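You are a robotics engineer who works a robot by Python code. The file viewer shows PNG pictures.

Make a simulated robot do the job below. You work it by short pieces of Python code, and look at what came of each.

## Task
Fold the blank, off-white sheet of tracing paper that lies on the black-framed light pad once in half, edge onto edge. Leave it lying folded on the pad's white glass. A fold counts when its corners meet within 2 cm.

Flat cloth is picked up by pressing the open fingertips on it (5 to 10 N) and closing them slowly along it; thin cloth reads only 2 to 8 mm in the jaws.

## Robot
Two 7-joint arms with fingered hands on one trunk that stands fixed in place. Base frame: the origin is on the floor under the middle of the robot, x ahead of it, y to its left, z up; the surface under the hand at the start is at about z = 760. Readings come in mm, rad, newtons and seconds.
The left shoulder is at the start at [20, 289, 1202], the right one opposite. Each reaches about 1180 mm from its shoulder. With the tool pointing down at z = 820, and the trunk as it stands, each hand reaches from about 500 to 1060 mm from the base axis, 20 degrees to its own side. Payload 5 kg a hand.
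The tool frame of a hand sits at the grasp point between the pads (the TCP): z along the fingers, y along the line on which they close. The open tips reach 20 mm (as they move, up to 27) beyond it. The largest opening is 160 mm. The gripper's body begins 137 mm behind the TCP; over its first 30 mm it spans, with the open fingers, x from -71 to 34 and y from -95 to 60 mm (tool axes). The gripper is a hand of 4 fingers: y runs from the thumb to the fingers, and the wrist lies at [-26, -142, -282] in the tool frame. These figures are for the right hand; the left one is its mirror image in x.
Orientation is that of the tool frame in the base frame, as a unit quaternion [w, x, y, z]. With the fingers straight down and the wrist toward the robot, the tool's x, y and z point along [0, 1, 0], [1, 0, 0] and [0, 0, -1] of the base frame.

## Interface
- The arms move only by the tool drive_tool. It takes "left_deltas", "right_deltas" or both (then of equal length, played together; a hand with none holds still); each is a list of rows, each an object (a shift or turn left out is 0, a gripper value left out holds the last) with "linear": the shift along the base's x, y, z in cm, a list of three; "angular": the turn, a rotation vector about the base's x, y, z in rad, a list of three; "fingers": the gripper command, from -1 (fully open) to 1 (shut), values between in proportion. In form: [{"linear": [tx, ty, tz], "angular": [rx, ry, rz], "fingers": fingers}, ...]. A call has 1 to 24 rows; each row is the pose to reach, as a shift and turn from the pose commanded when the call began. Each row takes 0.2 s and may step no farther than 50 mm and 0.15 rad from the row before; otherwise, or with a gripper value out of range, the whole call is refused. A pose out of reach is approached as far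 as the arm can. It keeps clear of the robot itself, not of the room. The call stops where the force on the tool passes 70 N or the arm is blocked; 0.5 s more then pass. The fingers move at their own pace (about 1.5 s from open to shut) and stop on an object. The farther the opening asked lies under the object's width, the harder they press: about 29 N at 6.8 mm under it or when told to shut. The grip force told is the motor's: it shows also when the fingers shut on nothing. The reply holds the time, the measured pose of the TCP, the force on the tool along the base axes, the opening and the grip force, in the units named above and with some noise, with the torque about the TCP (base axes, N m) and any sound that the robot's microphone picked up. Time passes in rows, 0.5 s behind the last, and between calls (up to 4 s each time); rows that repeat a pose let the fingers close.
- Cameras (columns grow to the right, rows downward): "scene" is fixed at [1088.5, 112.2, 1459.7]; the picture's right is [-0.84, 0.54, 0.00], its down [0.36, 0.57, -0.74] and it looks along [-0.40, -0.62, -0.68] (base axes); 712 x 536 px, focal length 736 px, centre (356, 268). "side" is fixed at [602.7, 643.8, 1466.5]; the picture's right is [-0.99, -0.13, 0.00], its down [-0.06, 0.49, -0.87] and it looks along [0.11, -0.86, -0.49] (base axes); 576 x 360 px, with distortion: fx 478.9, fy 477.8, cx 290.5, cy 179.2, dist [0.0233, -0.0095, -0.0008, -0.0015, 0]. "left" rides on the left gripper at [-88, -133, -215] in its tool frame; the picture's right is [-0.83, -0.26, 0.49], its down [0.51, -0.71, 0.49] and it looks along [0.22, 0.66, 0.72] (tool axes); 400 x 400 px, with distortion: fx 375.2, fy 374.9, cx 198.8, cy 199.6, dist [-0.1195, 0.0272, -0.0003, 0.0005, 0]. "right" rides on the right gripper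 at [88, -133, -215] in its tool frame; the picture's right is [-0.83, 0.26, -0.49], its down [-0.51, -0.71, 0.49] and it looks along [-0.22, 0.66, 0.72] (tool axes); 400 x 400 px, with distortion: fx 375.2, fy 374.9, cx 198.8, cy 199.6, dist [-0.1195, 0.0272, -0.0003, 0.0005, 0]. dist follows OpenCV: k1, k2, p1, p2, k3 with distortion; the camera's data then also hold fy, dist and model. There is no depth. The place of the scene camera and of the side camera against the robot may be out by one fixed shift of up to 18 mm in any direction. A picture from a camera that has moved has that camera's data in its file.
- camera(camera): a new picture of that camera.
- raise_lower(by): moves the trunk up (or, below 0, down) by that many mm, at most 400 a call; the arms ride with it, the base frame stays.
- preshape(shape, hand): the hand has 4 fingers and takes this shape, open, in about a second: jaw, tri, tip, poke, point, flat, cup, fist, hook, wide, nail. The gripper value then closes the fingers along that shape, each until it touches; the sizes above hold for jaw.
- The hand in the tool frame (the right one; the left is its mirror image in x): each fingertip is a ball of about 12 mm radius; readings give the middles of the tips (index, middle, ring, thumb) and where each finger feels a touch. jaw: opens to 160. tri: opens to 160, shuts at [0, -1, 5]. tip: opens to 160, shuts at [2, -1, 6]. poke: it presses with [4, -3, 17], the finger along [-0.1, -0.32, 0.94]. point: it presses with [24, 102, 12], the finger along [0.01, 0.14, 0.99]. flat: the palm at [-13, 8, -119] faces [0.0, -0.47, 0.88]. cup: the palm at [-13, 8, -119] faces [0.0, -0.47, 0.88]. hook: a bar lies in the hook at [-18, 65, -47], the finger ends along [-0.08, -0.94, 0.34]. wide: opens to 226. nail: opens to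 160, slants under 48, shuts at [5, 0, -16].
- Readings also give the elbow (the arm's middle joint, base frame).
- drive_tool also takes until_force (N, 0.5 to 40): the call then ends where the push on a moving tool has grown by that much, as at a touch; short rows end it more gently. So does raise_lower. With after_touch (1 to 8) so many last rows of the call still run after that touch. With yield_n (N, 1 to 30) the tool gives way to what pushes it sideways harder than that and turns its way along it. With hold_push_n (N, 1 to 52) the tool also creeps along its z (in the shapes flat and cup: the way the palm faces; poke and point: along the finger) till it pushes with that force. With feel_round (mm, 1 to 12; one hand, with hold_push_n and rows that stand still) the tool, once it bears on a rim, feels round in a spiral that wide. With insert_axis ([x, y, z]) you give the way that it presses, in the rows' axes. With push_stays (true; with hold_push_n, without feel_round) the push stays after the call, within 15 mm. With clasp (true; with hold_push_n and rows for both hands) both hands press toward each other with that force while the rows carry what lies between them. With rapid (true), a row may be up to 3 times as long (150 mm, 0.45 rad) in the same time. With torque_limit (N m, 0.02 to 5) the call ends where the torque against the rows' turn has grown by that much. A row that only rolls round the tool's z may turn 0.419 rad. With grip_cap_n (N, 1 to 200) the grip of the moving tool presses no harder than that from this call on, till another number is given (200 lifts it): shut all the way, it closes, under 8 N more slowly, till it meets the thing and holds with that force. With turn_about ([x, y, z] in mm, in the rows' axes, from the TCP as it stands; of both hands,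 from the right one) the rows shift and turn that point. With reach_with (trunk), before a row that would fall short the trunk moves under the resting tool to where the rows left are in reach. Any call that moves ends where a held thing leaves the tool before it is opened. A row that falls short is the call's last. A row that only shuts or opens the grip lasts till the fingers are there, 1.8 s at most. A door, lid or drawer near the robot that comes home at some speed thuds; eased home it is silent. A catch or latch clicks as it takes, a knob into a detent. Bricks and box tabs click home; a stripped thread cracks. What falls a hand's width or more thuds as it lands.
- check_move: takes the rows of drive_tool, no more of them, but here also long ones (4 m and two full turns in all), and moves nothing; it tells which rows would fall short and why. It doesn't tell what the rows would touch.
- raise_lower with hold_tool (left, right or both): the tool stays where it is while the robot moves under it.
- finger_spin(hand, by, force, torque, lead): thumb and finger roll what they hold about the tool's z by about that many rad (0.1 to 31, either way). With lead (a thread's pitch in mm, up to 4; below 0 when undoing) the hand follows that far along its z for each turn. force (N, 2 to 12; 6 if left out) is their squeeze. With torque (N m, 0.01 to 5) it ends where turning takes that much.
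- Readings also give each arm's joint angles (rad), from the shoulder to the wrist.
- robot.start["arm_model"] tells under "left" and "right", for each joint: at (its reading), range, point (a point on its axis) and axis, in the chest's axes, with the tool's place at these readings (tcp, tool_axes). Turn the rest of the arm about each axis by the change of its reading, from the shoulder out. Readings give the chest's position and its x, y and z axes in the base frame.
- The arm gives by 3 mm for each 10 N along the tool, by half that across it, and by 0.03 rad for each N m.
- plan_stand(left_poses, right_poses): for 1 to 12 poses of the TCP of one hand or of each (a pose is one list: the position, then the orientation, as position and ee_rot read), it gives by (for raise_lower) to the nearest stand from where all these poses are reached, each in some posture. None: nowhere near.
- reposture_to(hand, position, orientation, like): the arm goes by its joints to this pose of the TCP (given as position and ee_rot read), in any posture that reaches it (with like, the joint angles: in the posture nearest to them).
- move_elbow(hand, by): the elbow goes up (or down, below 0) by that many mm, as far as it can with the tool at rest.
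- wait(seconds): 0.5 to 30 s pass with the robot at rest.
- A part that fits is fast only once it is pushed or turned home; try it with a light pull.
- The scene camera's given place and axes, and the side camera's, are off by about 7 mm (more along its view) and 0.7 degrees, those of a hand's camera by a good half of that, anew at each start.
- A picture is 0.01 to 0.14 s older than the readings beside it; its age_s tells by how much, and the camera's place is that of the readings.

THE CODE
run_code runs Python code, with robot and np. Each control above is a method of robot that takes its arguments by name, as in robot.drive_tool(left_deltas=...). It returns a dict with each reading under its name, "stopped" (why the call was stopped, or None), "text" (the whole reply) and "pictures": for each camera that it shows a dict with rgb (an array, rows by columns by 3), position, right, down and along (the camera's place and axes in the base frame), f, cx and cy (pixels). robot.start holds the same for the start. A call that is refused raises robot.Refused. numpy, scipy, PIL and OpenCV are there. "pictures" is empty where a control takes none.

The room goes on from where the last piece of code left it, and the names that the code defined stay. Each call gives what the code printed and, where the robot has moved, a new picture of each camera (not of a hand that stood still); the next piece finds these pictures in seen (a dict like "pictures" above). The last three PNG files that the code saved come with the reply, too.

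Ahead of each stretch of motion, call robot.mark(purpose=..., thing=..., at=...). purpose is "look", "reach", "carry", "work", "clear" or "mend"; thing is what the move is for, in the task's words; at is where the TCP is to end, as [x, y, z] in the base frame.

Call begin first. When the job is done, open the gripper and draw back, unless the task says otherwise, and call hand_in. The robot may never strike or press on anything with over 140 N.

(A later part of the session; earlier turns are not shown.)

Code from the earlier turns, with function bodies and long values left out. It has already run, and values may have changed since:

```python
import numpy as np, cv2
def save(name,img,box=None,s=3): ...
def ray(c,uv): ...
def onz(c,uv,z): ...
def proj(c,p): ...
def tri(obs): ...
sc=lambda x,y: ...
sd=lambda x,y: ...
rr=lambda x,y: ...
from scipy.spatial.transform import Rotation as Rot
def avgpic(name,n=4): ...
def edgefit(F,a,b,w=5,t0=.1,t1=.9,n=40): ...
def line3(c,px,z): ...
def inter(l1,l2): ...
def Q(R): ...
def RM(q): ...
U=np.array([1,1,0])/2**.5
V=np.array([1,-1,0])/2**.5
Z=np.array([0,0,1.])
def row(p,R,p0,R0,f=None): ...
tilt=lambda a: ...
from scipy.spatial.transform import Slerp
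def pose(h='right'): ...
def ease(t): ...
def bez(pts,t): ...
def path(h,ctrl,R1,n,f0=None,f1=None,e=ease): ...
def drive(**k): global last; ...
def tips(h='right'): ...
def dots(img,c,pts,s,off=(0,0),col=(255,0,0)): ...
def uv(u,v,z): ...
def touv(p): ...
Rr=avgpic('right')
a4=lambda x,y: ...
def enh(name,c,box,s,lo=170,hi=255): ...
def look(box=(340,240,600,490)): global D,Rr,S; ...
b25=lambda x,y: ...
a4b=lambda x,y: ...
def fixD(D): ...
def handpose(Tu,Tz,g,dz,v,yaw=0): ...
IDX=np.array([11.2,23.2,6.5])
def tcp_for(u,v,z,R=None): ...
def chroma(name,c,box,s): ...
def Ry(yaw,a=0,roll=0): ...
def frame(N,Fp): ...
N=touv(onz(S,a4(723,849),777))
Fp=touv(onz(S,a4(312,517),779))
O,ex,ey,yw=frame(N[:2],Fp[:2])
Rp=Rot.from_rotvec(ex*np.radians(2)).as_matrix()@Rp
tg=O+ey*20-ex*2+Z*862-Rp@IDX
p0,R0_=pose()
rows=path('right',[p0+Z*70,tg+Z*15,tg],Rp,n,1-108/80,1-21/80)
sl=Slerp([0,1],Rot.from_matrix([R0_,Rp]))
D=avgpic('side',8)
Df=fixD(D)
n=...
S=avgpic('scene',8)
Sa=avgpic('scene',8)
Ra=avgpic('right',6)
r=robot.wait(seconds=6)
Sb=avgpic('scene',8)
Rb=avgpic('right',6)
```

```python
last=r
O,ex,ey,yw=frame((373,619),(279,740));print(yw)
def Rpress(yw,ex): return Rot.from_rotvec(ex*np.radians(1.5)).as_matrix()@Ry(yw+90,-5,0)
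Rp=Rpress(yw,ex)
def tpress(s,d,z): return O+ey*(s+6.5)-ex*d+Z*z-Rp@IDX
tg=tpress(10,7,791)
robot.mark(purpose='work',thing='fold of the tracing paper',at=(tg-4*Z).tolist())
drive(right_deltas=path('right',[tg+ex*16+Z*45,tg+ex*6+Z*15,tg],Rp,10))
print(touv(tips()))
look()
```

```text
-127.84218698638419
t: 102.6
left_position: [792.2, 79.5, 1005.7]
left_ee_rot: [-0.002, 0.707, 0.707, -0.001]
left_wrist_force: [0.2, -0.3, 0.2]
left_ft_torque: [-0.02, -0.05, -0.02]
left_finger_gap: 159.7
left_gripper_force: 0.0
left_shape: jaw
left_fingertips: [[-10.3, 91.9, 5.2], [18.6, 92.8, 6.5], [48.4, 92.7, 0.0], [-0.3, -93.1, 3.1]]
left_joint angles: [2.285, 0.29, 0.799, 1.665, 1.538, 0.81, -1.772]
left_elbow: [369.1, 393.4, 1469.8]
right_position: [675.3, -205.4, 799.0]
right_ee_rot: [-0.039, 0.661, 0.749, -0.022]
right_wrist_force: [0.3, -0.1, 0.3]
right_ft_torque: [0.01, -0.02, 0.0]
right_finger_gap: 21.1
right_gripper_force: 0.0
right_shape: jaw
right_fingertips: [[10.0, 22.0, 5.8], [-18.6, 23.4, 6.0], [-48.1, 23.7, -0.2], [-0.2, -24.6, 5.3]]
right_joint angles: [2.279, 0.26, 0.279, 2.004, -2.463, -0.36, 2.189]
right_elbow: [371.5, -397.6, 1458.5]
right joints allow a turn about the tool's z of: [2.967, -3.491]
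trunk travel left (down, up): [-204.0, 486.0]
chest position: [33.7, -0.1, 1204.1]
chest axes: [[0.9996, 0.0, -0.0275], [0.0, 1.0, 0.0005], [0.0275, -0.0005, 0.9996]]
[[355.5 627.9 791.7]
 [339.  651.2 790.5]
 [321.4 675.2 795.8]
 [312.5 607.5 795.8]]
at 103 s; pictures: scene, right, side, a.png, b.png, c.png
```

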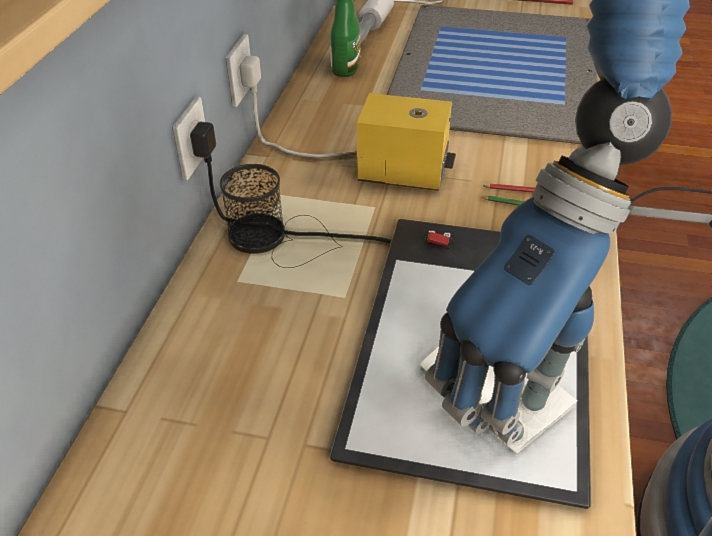

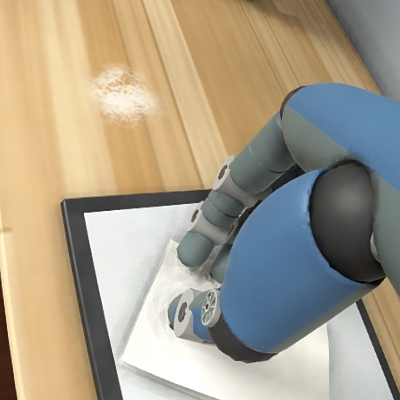

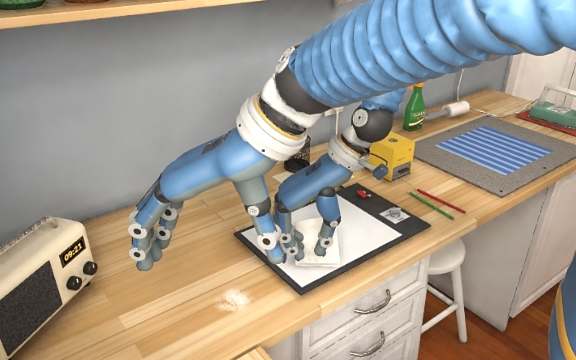

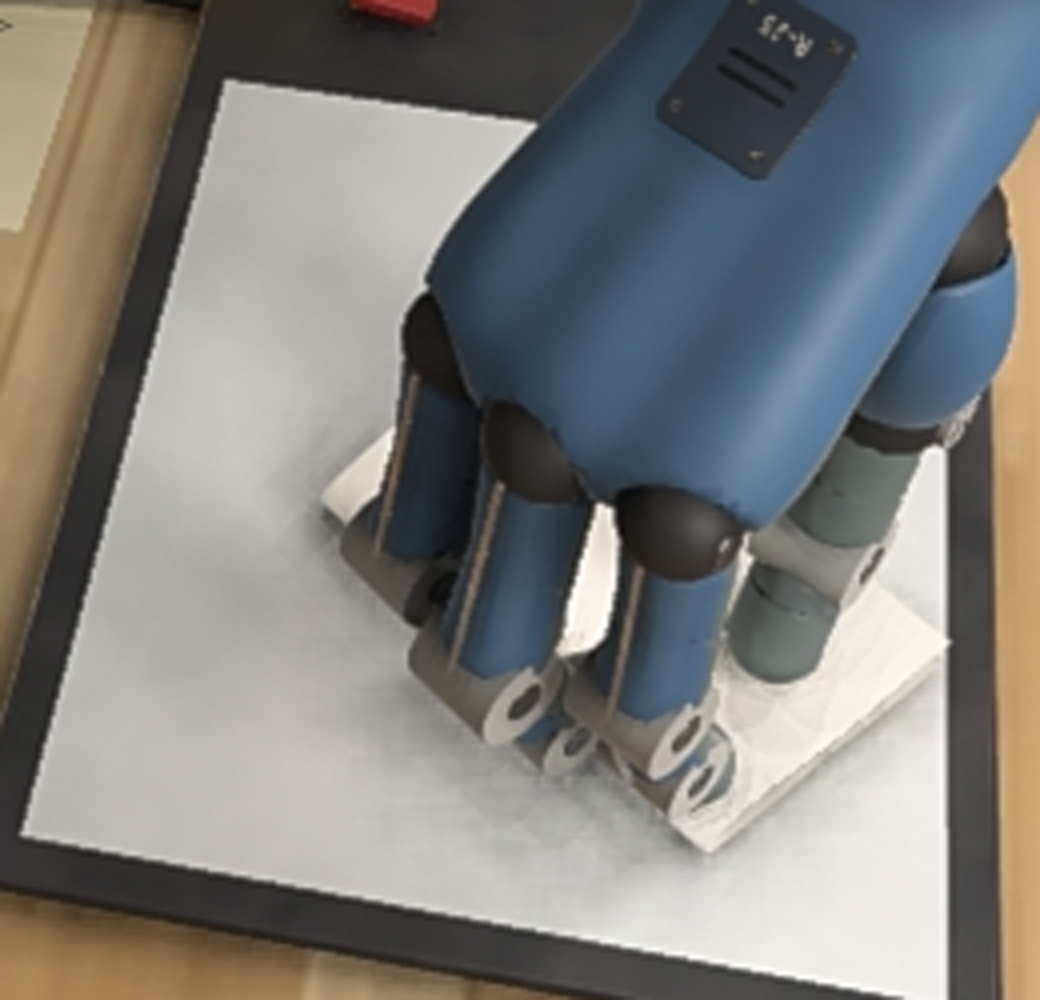

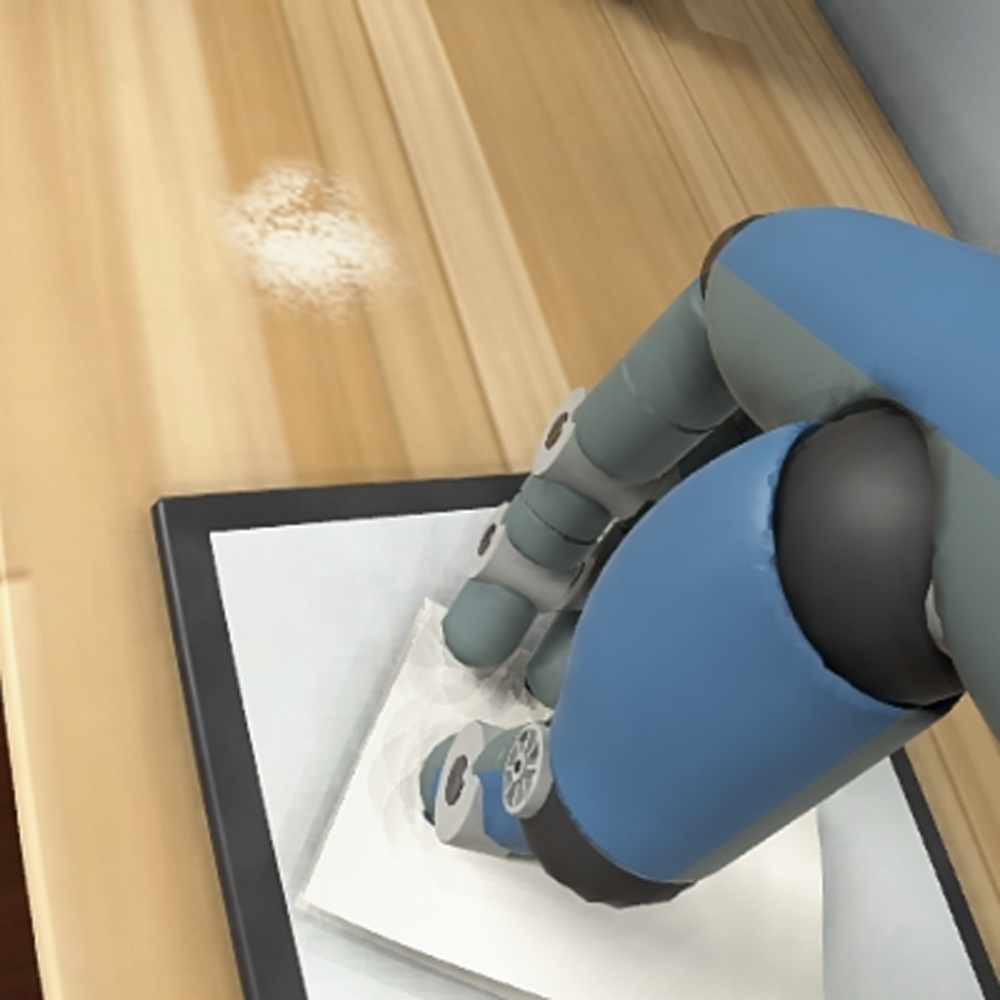

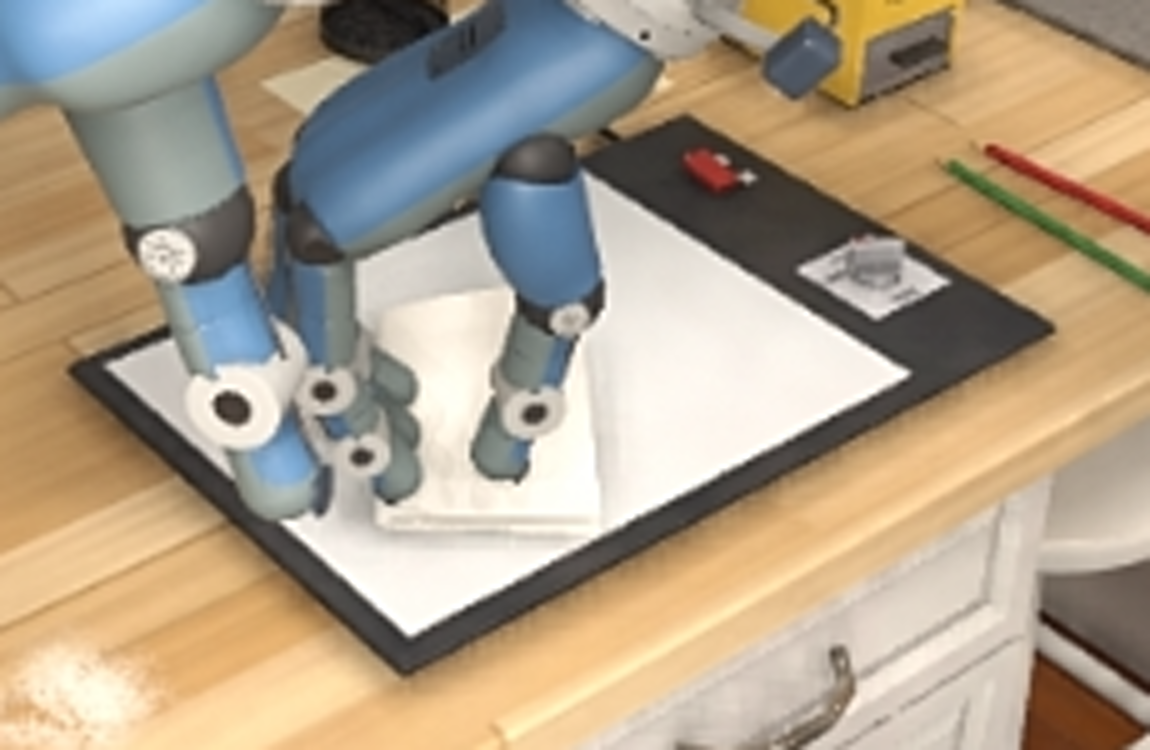

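```python
p0,R0_=pose();piv=tips()[0]
rows=[{'linear':[0,0,0]}]*4
n=14
for i in range(1,n+1):
    t=ease(i/n);Q_=Rot.from_rotvec(Z*np.radians(28*t)).as_matrix()
    rows.append(row(piv+(-U*22+V*6)*t+Q_@(p0-piv),Q_@R0_,p0,R0_))
robot.mark(purpose='mend',thing='sheet of tracing paper',at=(p0+np.array(rows[-1]['linear'])*10-5*Z).tolist())
drive(right_deltas=rows,hold_push_n=7)
print(touv(tips()))
look()
```

```text
t: 107.1
left_position: [791.7, 79.9, 1005.8]
left_ee_rot: [-0.001, 0.707, 0.707, 0.0]
left_wrist_force: [0.2, -0.8, -1.1]
left_ft_torque: [0.0, 0.01, 0.0]
left_finger_gap: 159.7
left_gripper_force: 0.0
left_shape: jaw
left_fingertips: [[-10.3, 91.9, 5.2], [18.6, 92.8, 6.5], [48.4, 92.7, 0.0], [-0.3, -93.1, 3.1]]
left_joint angles: [2.285, 0.291, 0.799, 1.665, 1.538, 0.81, -1.772]
left_elbow: [369.1, 393.4, 1469.8]
right_position: [672.1, -233.7, 793.6]
right_ee_rot: [-0.028, 0.459, 0.887, -0.029]
right_wrist_force: [1.3, 4.1, 7.0]
right_ft_torque: [0.1, -0.2, 0.09]
right_finger_gap: 20.5
right_gripper_force: 0.3
right_shape: jaw
right_fingertips: [[11.6, 21.6, 6.5], [-18.6, 23.4, 6.0], [-48.5, 23.4, 0.0], [0.0, -25.0, 5.9]]
right_joint angles: [2.25, 0.424, 0.26, 1.908, -2.714, -0.047, 1.834]
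right_elbow: [361.5, -464.4, 1432.9]
right joints allow a turn about the tool's z of: [3.491, -2.967]
trunk travel left (down, up): [-204.0, 486.0]
chest position: [33.2, -0.1, 1204.1]
chest axes: [[0.9996, 0.0001, -0.0272], [-0.0001, 1.0, 0.0006], [0.0272, -0.0006, 0.9996]]
[[332.7 632.5 785.7]
 [329.4 662.5 785.4]
 [324.8 692.2 790.7]
 [285.  636.1 789.6]]
at 107 s; pictures: scene, right, side, a.png, b.png, c.png
```

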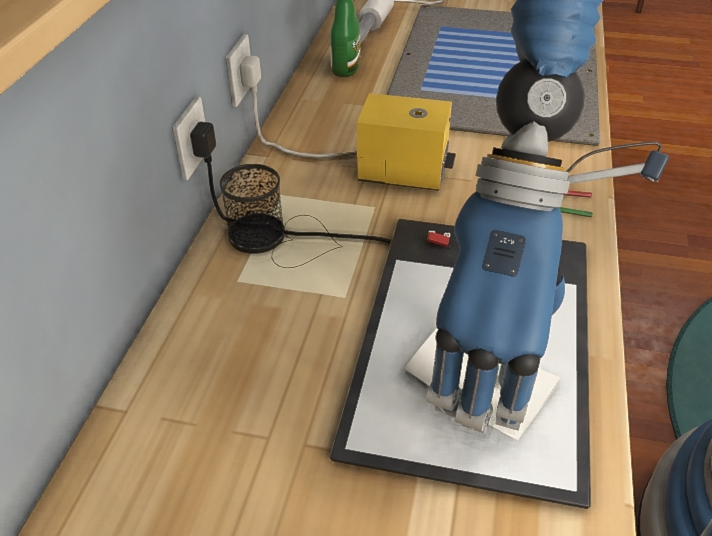

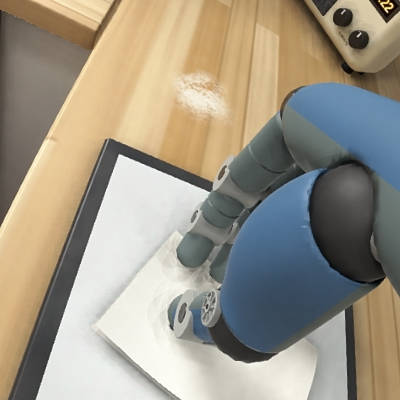

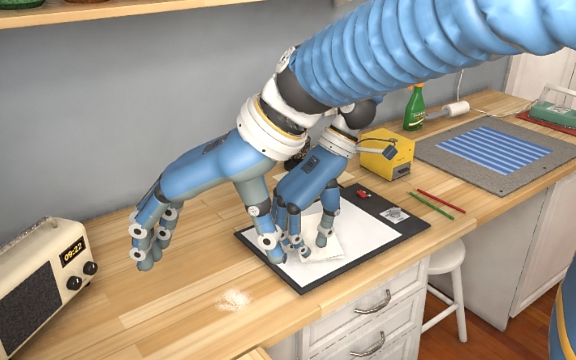

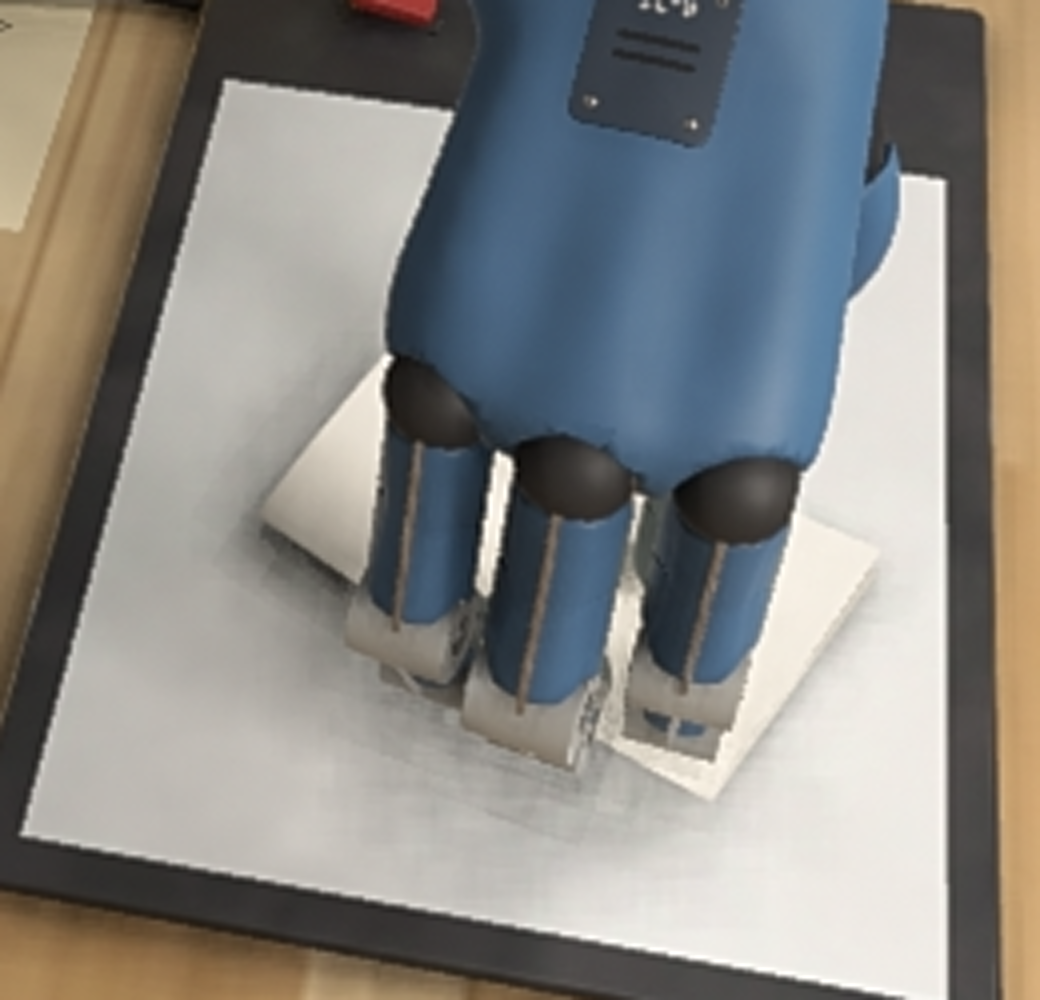

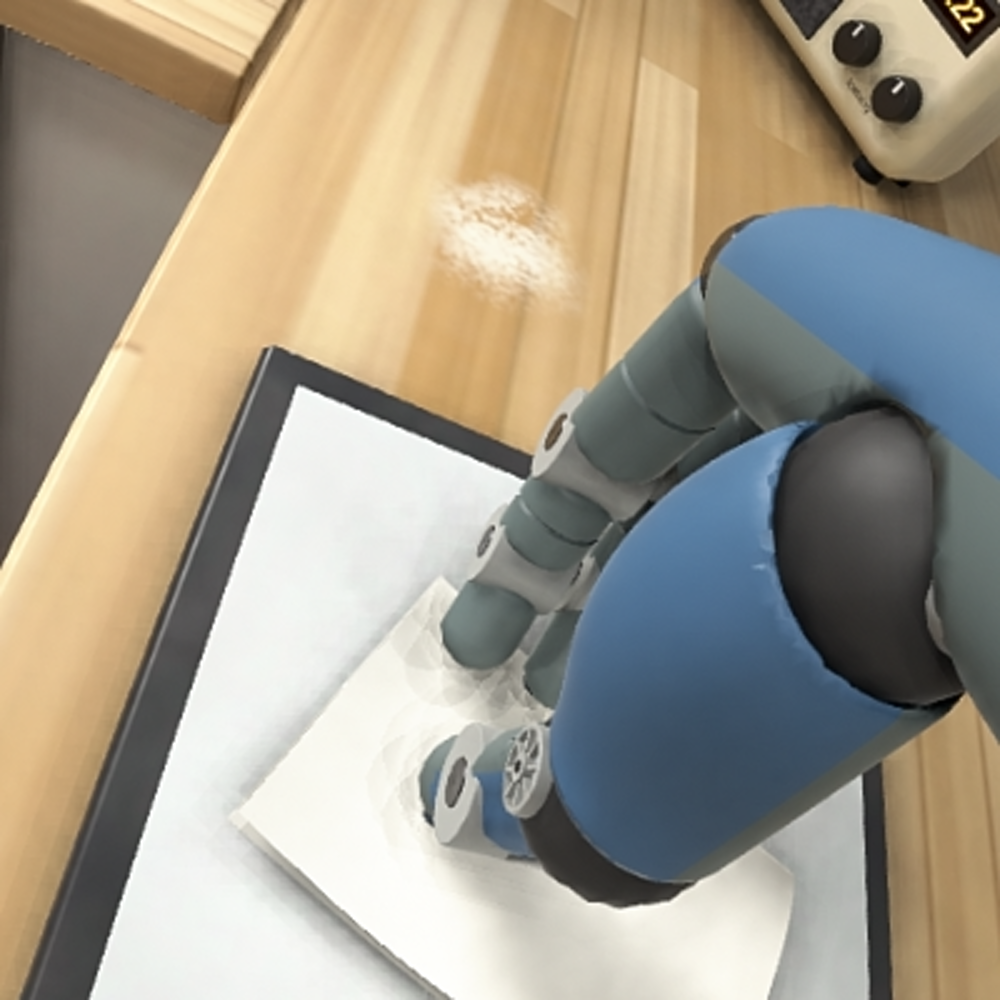

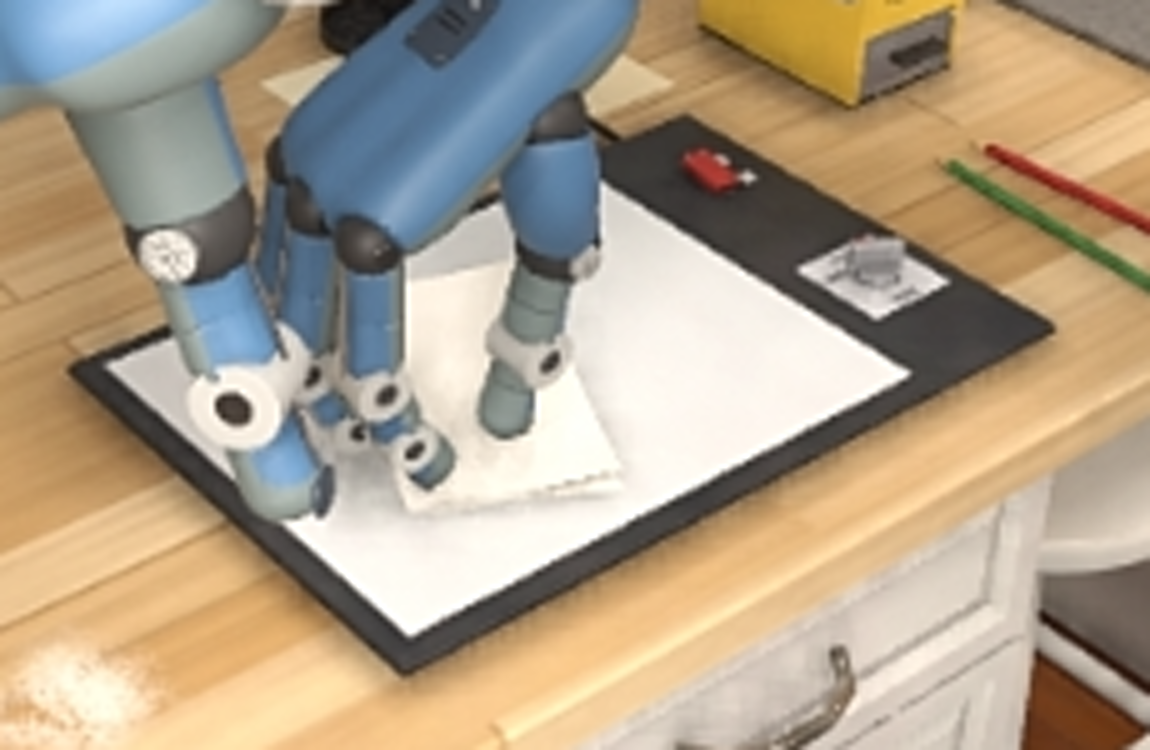

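```python
N=touv(onz(S,a4(712,800),775));N2=touv(onz(Rr,b25(440,575),775));Fp=touv(onz(S,a4(260,513),784));M=touv(onz(S,a4(610,742),774));M2=touv(onz(S,a4(358,584),779));print(N,N2,Fp,M,M2)
O,ex,ey,yw=frame((N[:2]+N2[:2])/2,Fp[:2]);print(yw)
Rp=Rpress(yw,ex)
def hop(s,d,h=12,n=6):
    p0,R0_=pose();tg=tpress(s,d,790)
    robot.mark(purpose='work',thing='fold of the tracing paper',at=(tg-4*Z).tolist())
    global last
    last=robot.drive_tool(right_deltas=path('right',[p0+Z*(h+6),tg+Z*h,tg],Rp,n))
    print(last['stopped'],touv(tips())[:2])
def press(F,n):
    global last
    last=robot.drive_tool(right_deltas=[{'linear':[0,0,0]}]*n,hold_push_n=F)
    print(last['stopped'],last['t'],last['right_wrist_force'],last['right_ft_torque'],last.get('right_touch'),touv(tips())[:2])
hop(8,7)
press(30,18)
look()
```

```text
[353.  617.4 775. ] [351.4 619.3 775. ] [286.8 754.6 784. ] [339.1 646.2 774. ] [302.9 722.8 779. ]
-115.63416633670468
None [[339.6 628.2 788.8]
 [325.1 655.1 787.9]]
None 112.8 [-6.0, -4.2, 31.8] [0.2, -0.43, 0.07] [[15.9, 22.8, 20.5], None, None, None] [[339.2 629.1 784.5]
 [326.5 658.1 784.6]]
at 113 s; pictures: scene, right, side, a.png, b.png, c.png
```

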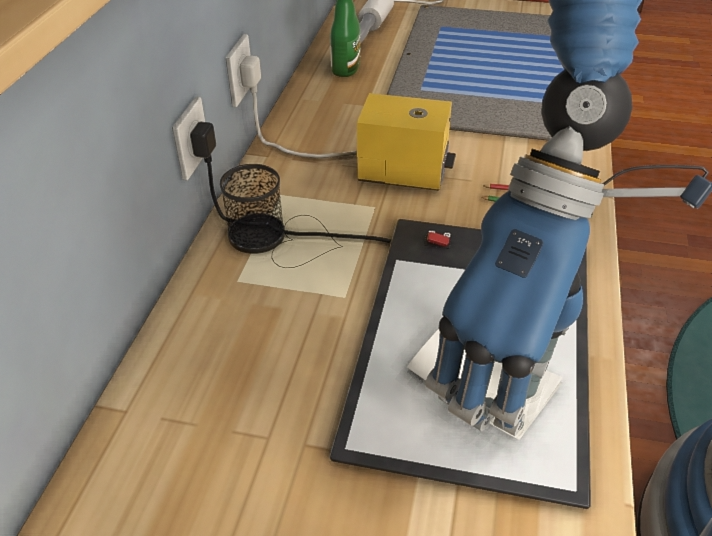

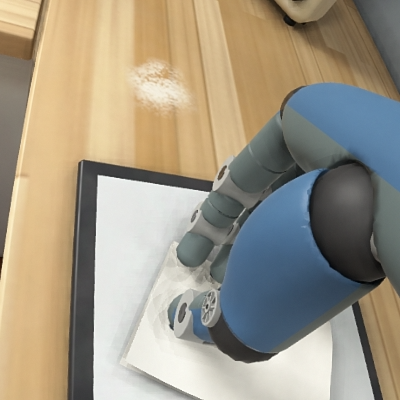

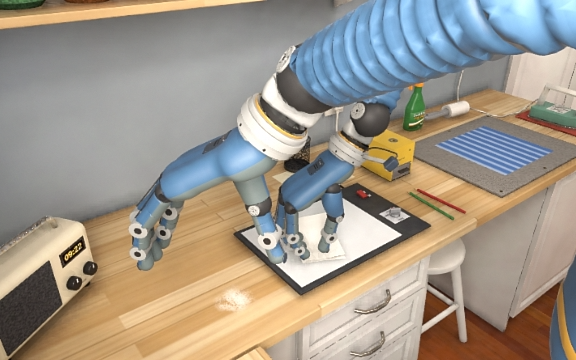

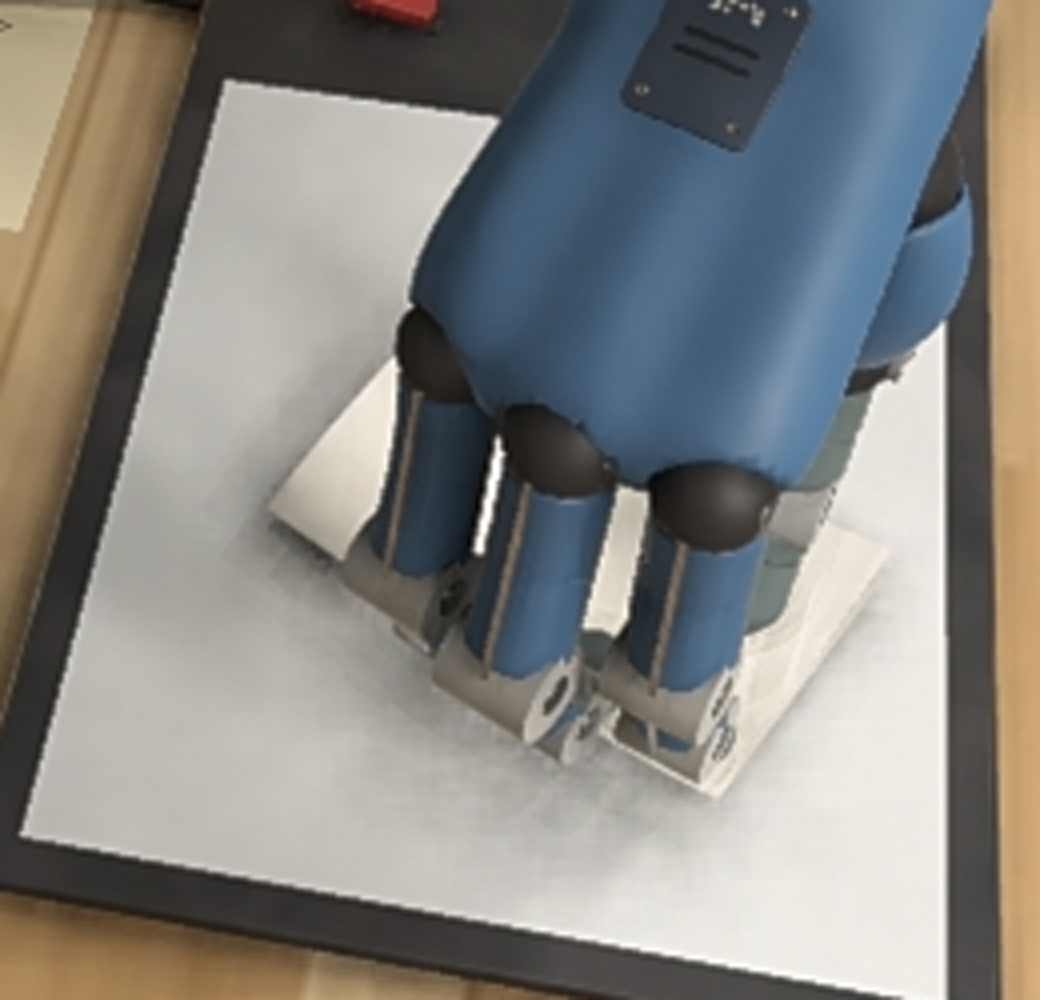

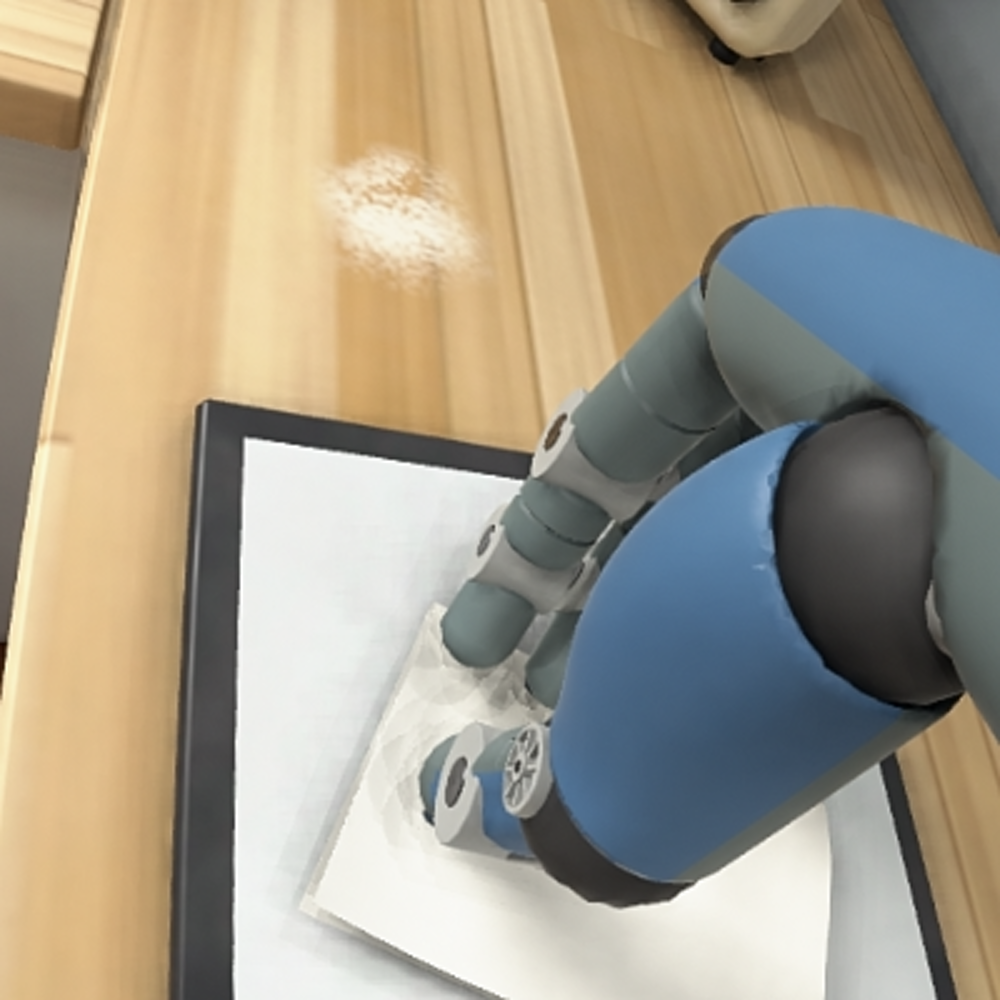

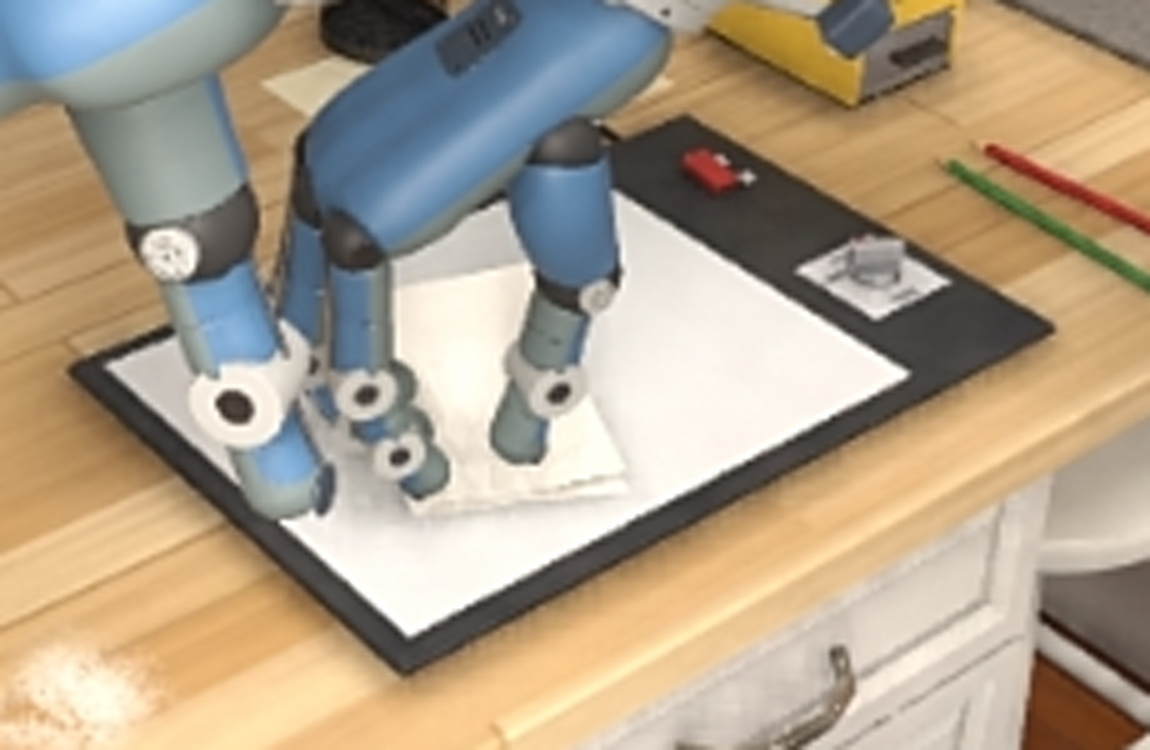

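```python
N=touv(onz(S,a4(715,799),775));N2=touv(onz(Rr,b25(434,603),775));Fp=touv(onz(S,a4(268,512),784));print(N,N2,Fp)
O,ex,ey,yw=frame((N[:2]+N2[:2])/2,Fp[:2]);print(yw)
Rp=Rpress(yw,ex)
hop(26,8)
press(30,18)
def up(s,h=72,n=9):
    global last
    p0,R0_=pose();tg=tpress(s,-3,790+h)
    robot.mark(purpose='clear',thing='fold of the tracing paper',at=tg.tolist())
    last=robot.drive_tool(right_deltas=path('right',[p0+Z*h*.75,tg],Rp,n));print(last['stopped'],touv(tips()))
up(60)
look()
```

```text
[352.5 616.6 775. ] [348.9 617.1 775. ] [285.9 752.4 784. ]
-115.55811183397529
None [[340.1 640.4 787.6]
 [323.8 666.6 787.6]]
None 118.8 [5.4, 9.0, 31.7] [0.48, -0.67, -0.01] [[15.5, 22.4, 21.1], None, None, None] [[337.2 641.7 785.6]
 [324.4 669.2 784.9]]
None [[313.3 675.8 845. ]
 [300.4 701.2 843.8]
 [288.9 729.  849.6]
 [267.2 664.3 851.8]]
at 121 s; pictures: scene, right, side, a.png, b.png, c.png
```

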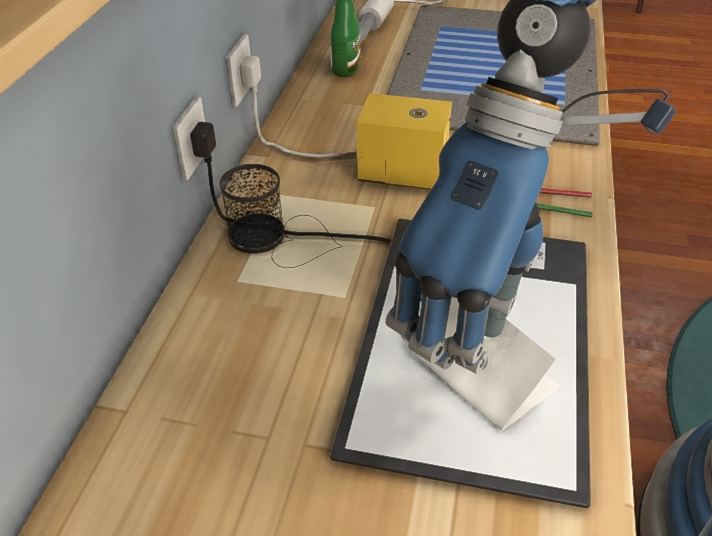

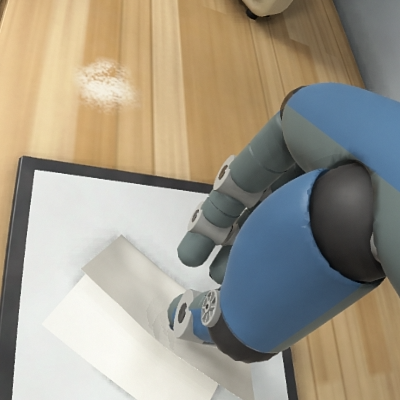

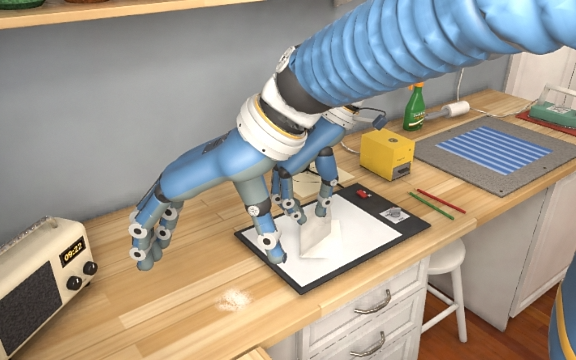

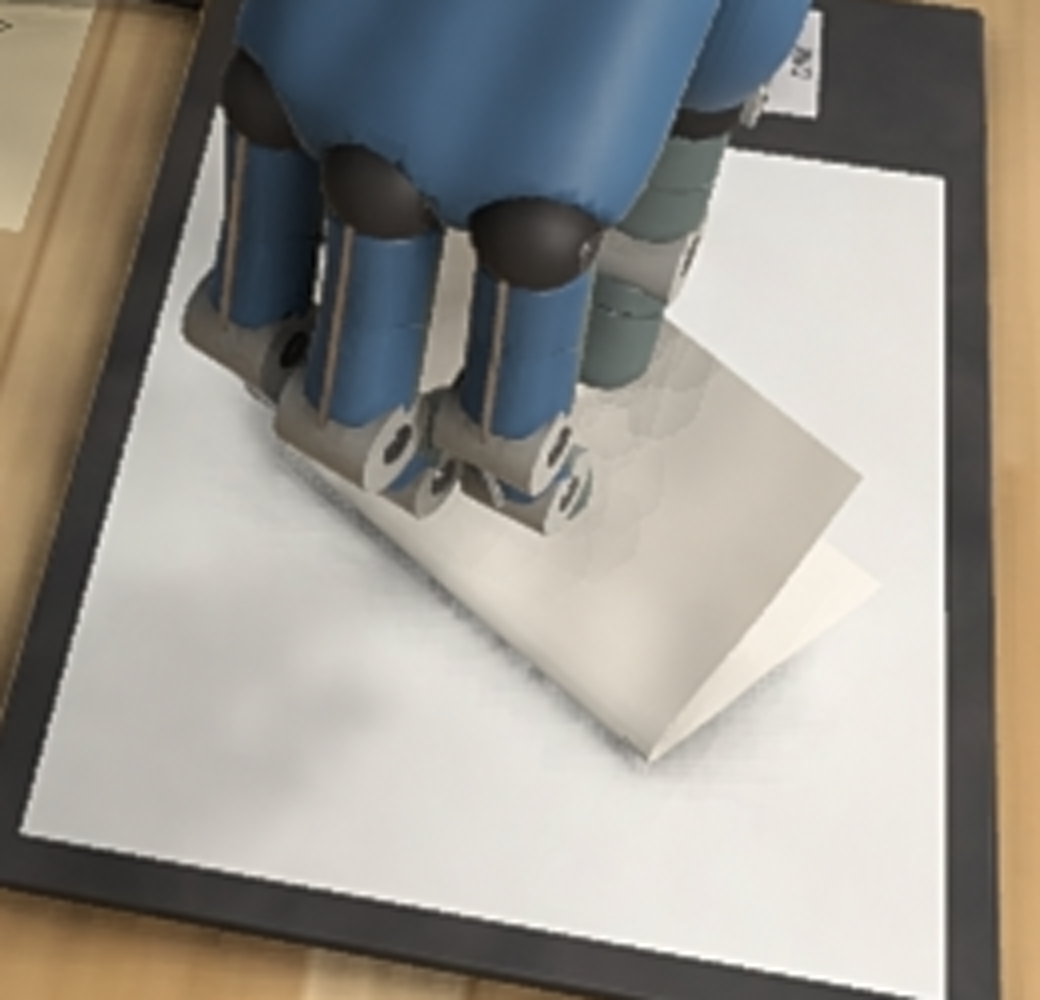

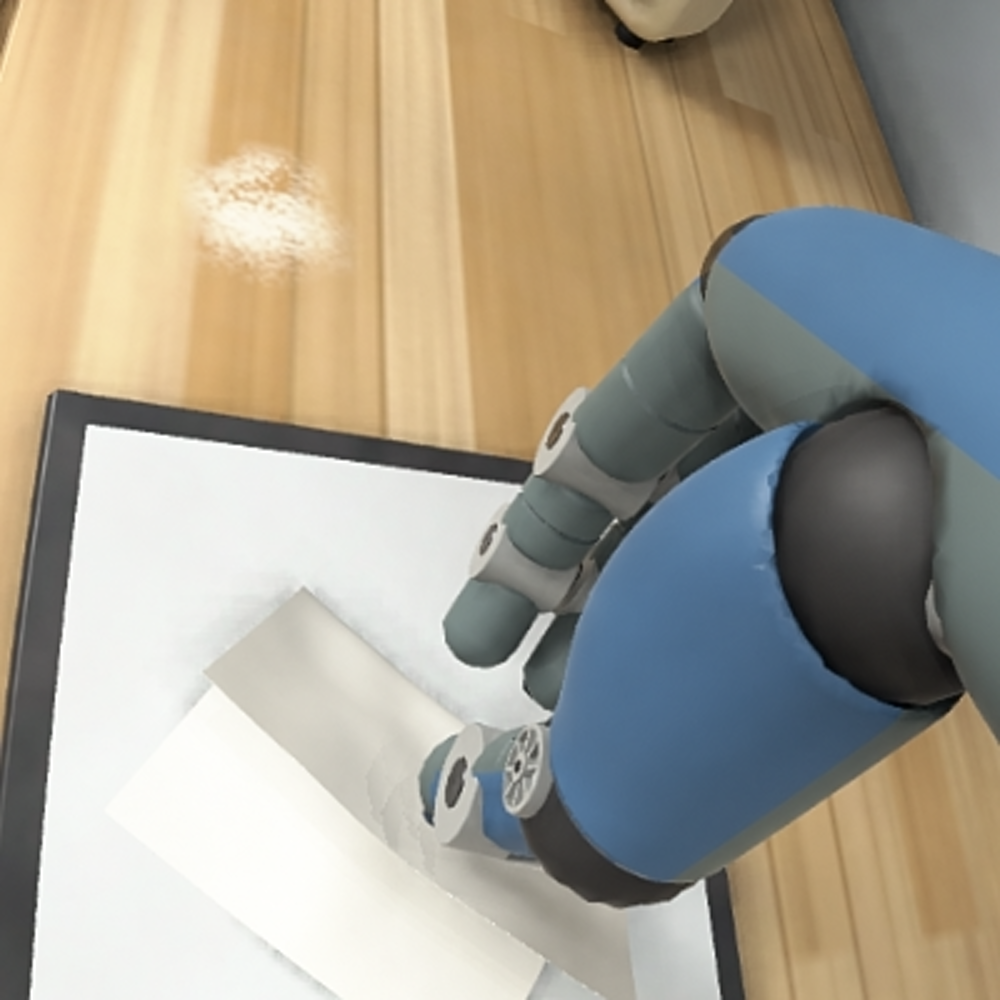

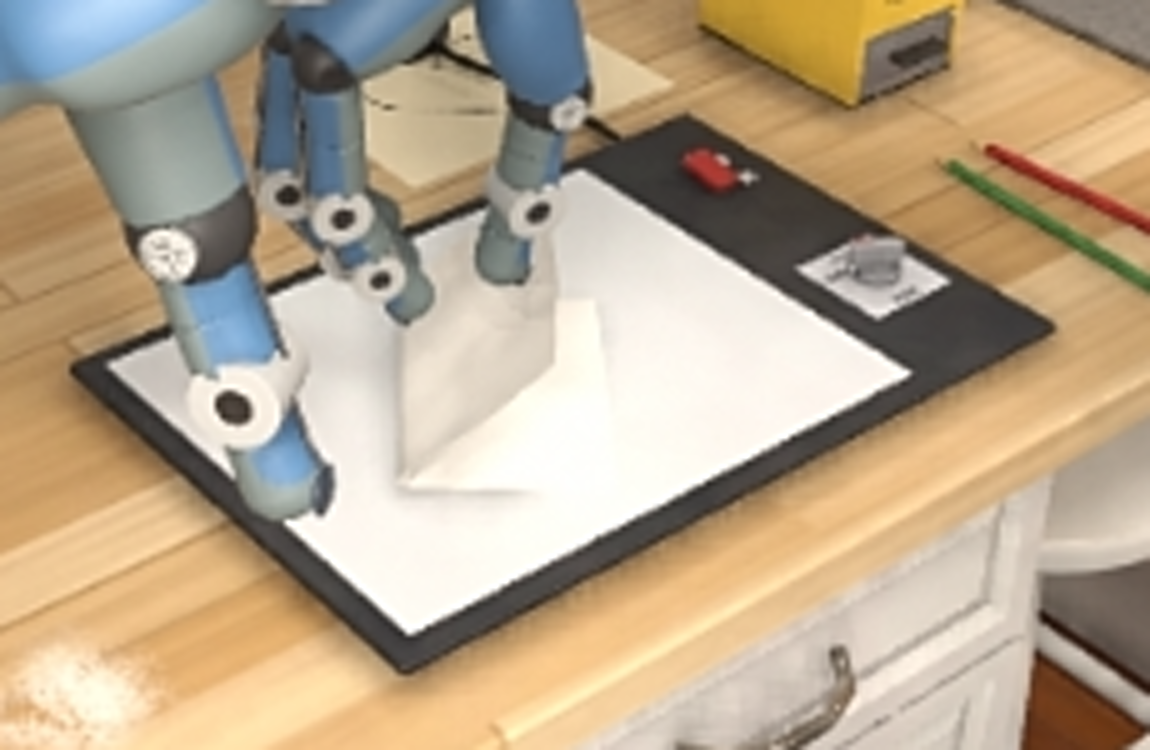

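```python
D=avgpic('side',8);S=avgpic('scene',10);Df=fixD(D)
res={}
for n,o in dict(foldN=[(S,a4(650,763)),(Df,sd(398,486)),(Rr,b25(304,586))],topN=[(S,a4(862,477)),(Df,sd(553,364)),(Rr,b25(204,671))],botN=[(S,a4(880,584)),(Rr,b25(106,810))]).items():
    p,r=tri(o);print(n,touv(p),r);res[n]=p
def profile(c,px,A,B):
    d=(B-A)*[1,1,0];d/=np.linalg.norm(d);nn=np.cross(d,Z);out=[]
    for q in px:
        o,v=ray(c,q);p=o+v*((A-o)@nn)/(v@nn);out.append(((p-A)@d,p[2]))
    return np.array(out)
F=S['rgb'][...,0]-S['rgb'][...,2];G=S['rgb'].mean(2)
et=edgefit(G,a4(650,763),a4(862,477),w=4,t0=.06,t1=.96,n=24)
eb=edgefit(F,a4(650,763),a4(880,584),w=3,t0=.1,t1=.96,n=24)
print(profile(S,et,res['foldN'],res['botN']).T);print(profile(S,eb,res['foldN'],res['botN']).T)
enh('a.png',S,(430,310,570,440),8,150,250)
enh('b.png',D,(285,200,355,270),14,170,255)
enh('c.png',Rr,(30,220,270,400),5,160,255)
```

```text
foldN [346.  636.3 776.5] [np.float64(1.3), np.float64(0.9), np.float64(1.7)]
topN [294.2 592.3 847.7] [np.float64(1.6), np.float64(1.5), np.float64(1.2)]
botN [268.8 575.4 777.7] [np.float64(1.5), np.float64(1.5)]
[[  6.9  14.3  16.1  12.6  15.7  18.7  22.   25.2  28.3  31.9  34.7  38.
   41.   44.   46.9  49.6  52.5  55.1  58.   60.7  63.5  66.2  68.9  71.6]
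 [778.5 774.4 778.7 790.6 793.  795.3 797.4 799.4 801.7 803.4 806.  808.1
  810.4 812.8 815.4 818.2 820.7 823.6 826.  828.8 831.4 834.2 836.9 839.6]]
[[ 12.1  15.7  19.4  23.   26.7  30.4  34.1  37.6  40.9  44.4  47.9  51.9
   55.5  59.4  63.5  67.6  71.5  75.5  79.5  83.5  87.1  91.   95.   98.8]
 [774.  774.  773.7 773.7 773.4 773.4 773.1 773.5 774.1 774.3 774.6 774.1
  774.4 774.1 773.5 773.  772.7 772.4 772.  771.9 772.3 772.1 772.  772.1]]
at 121 s; pictures: a.png, b.png, c.png
```

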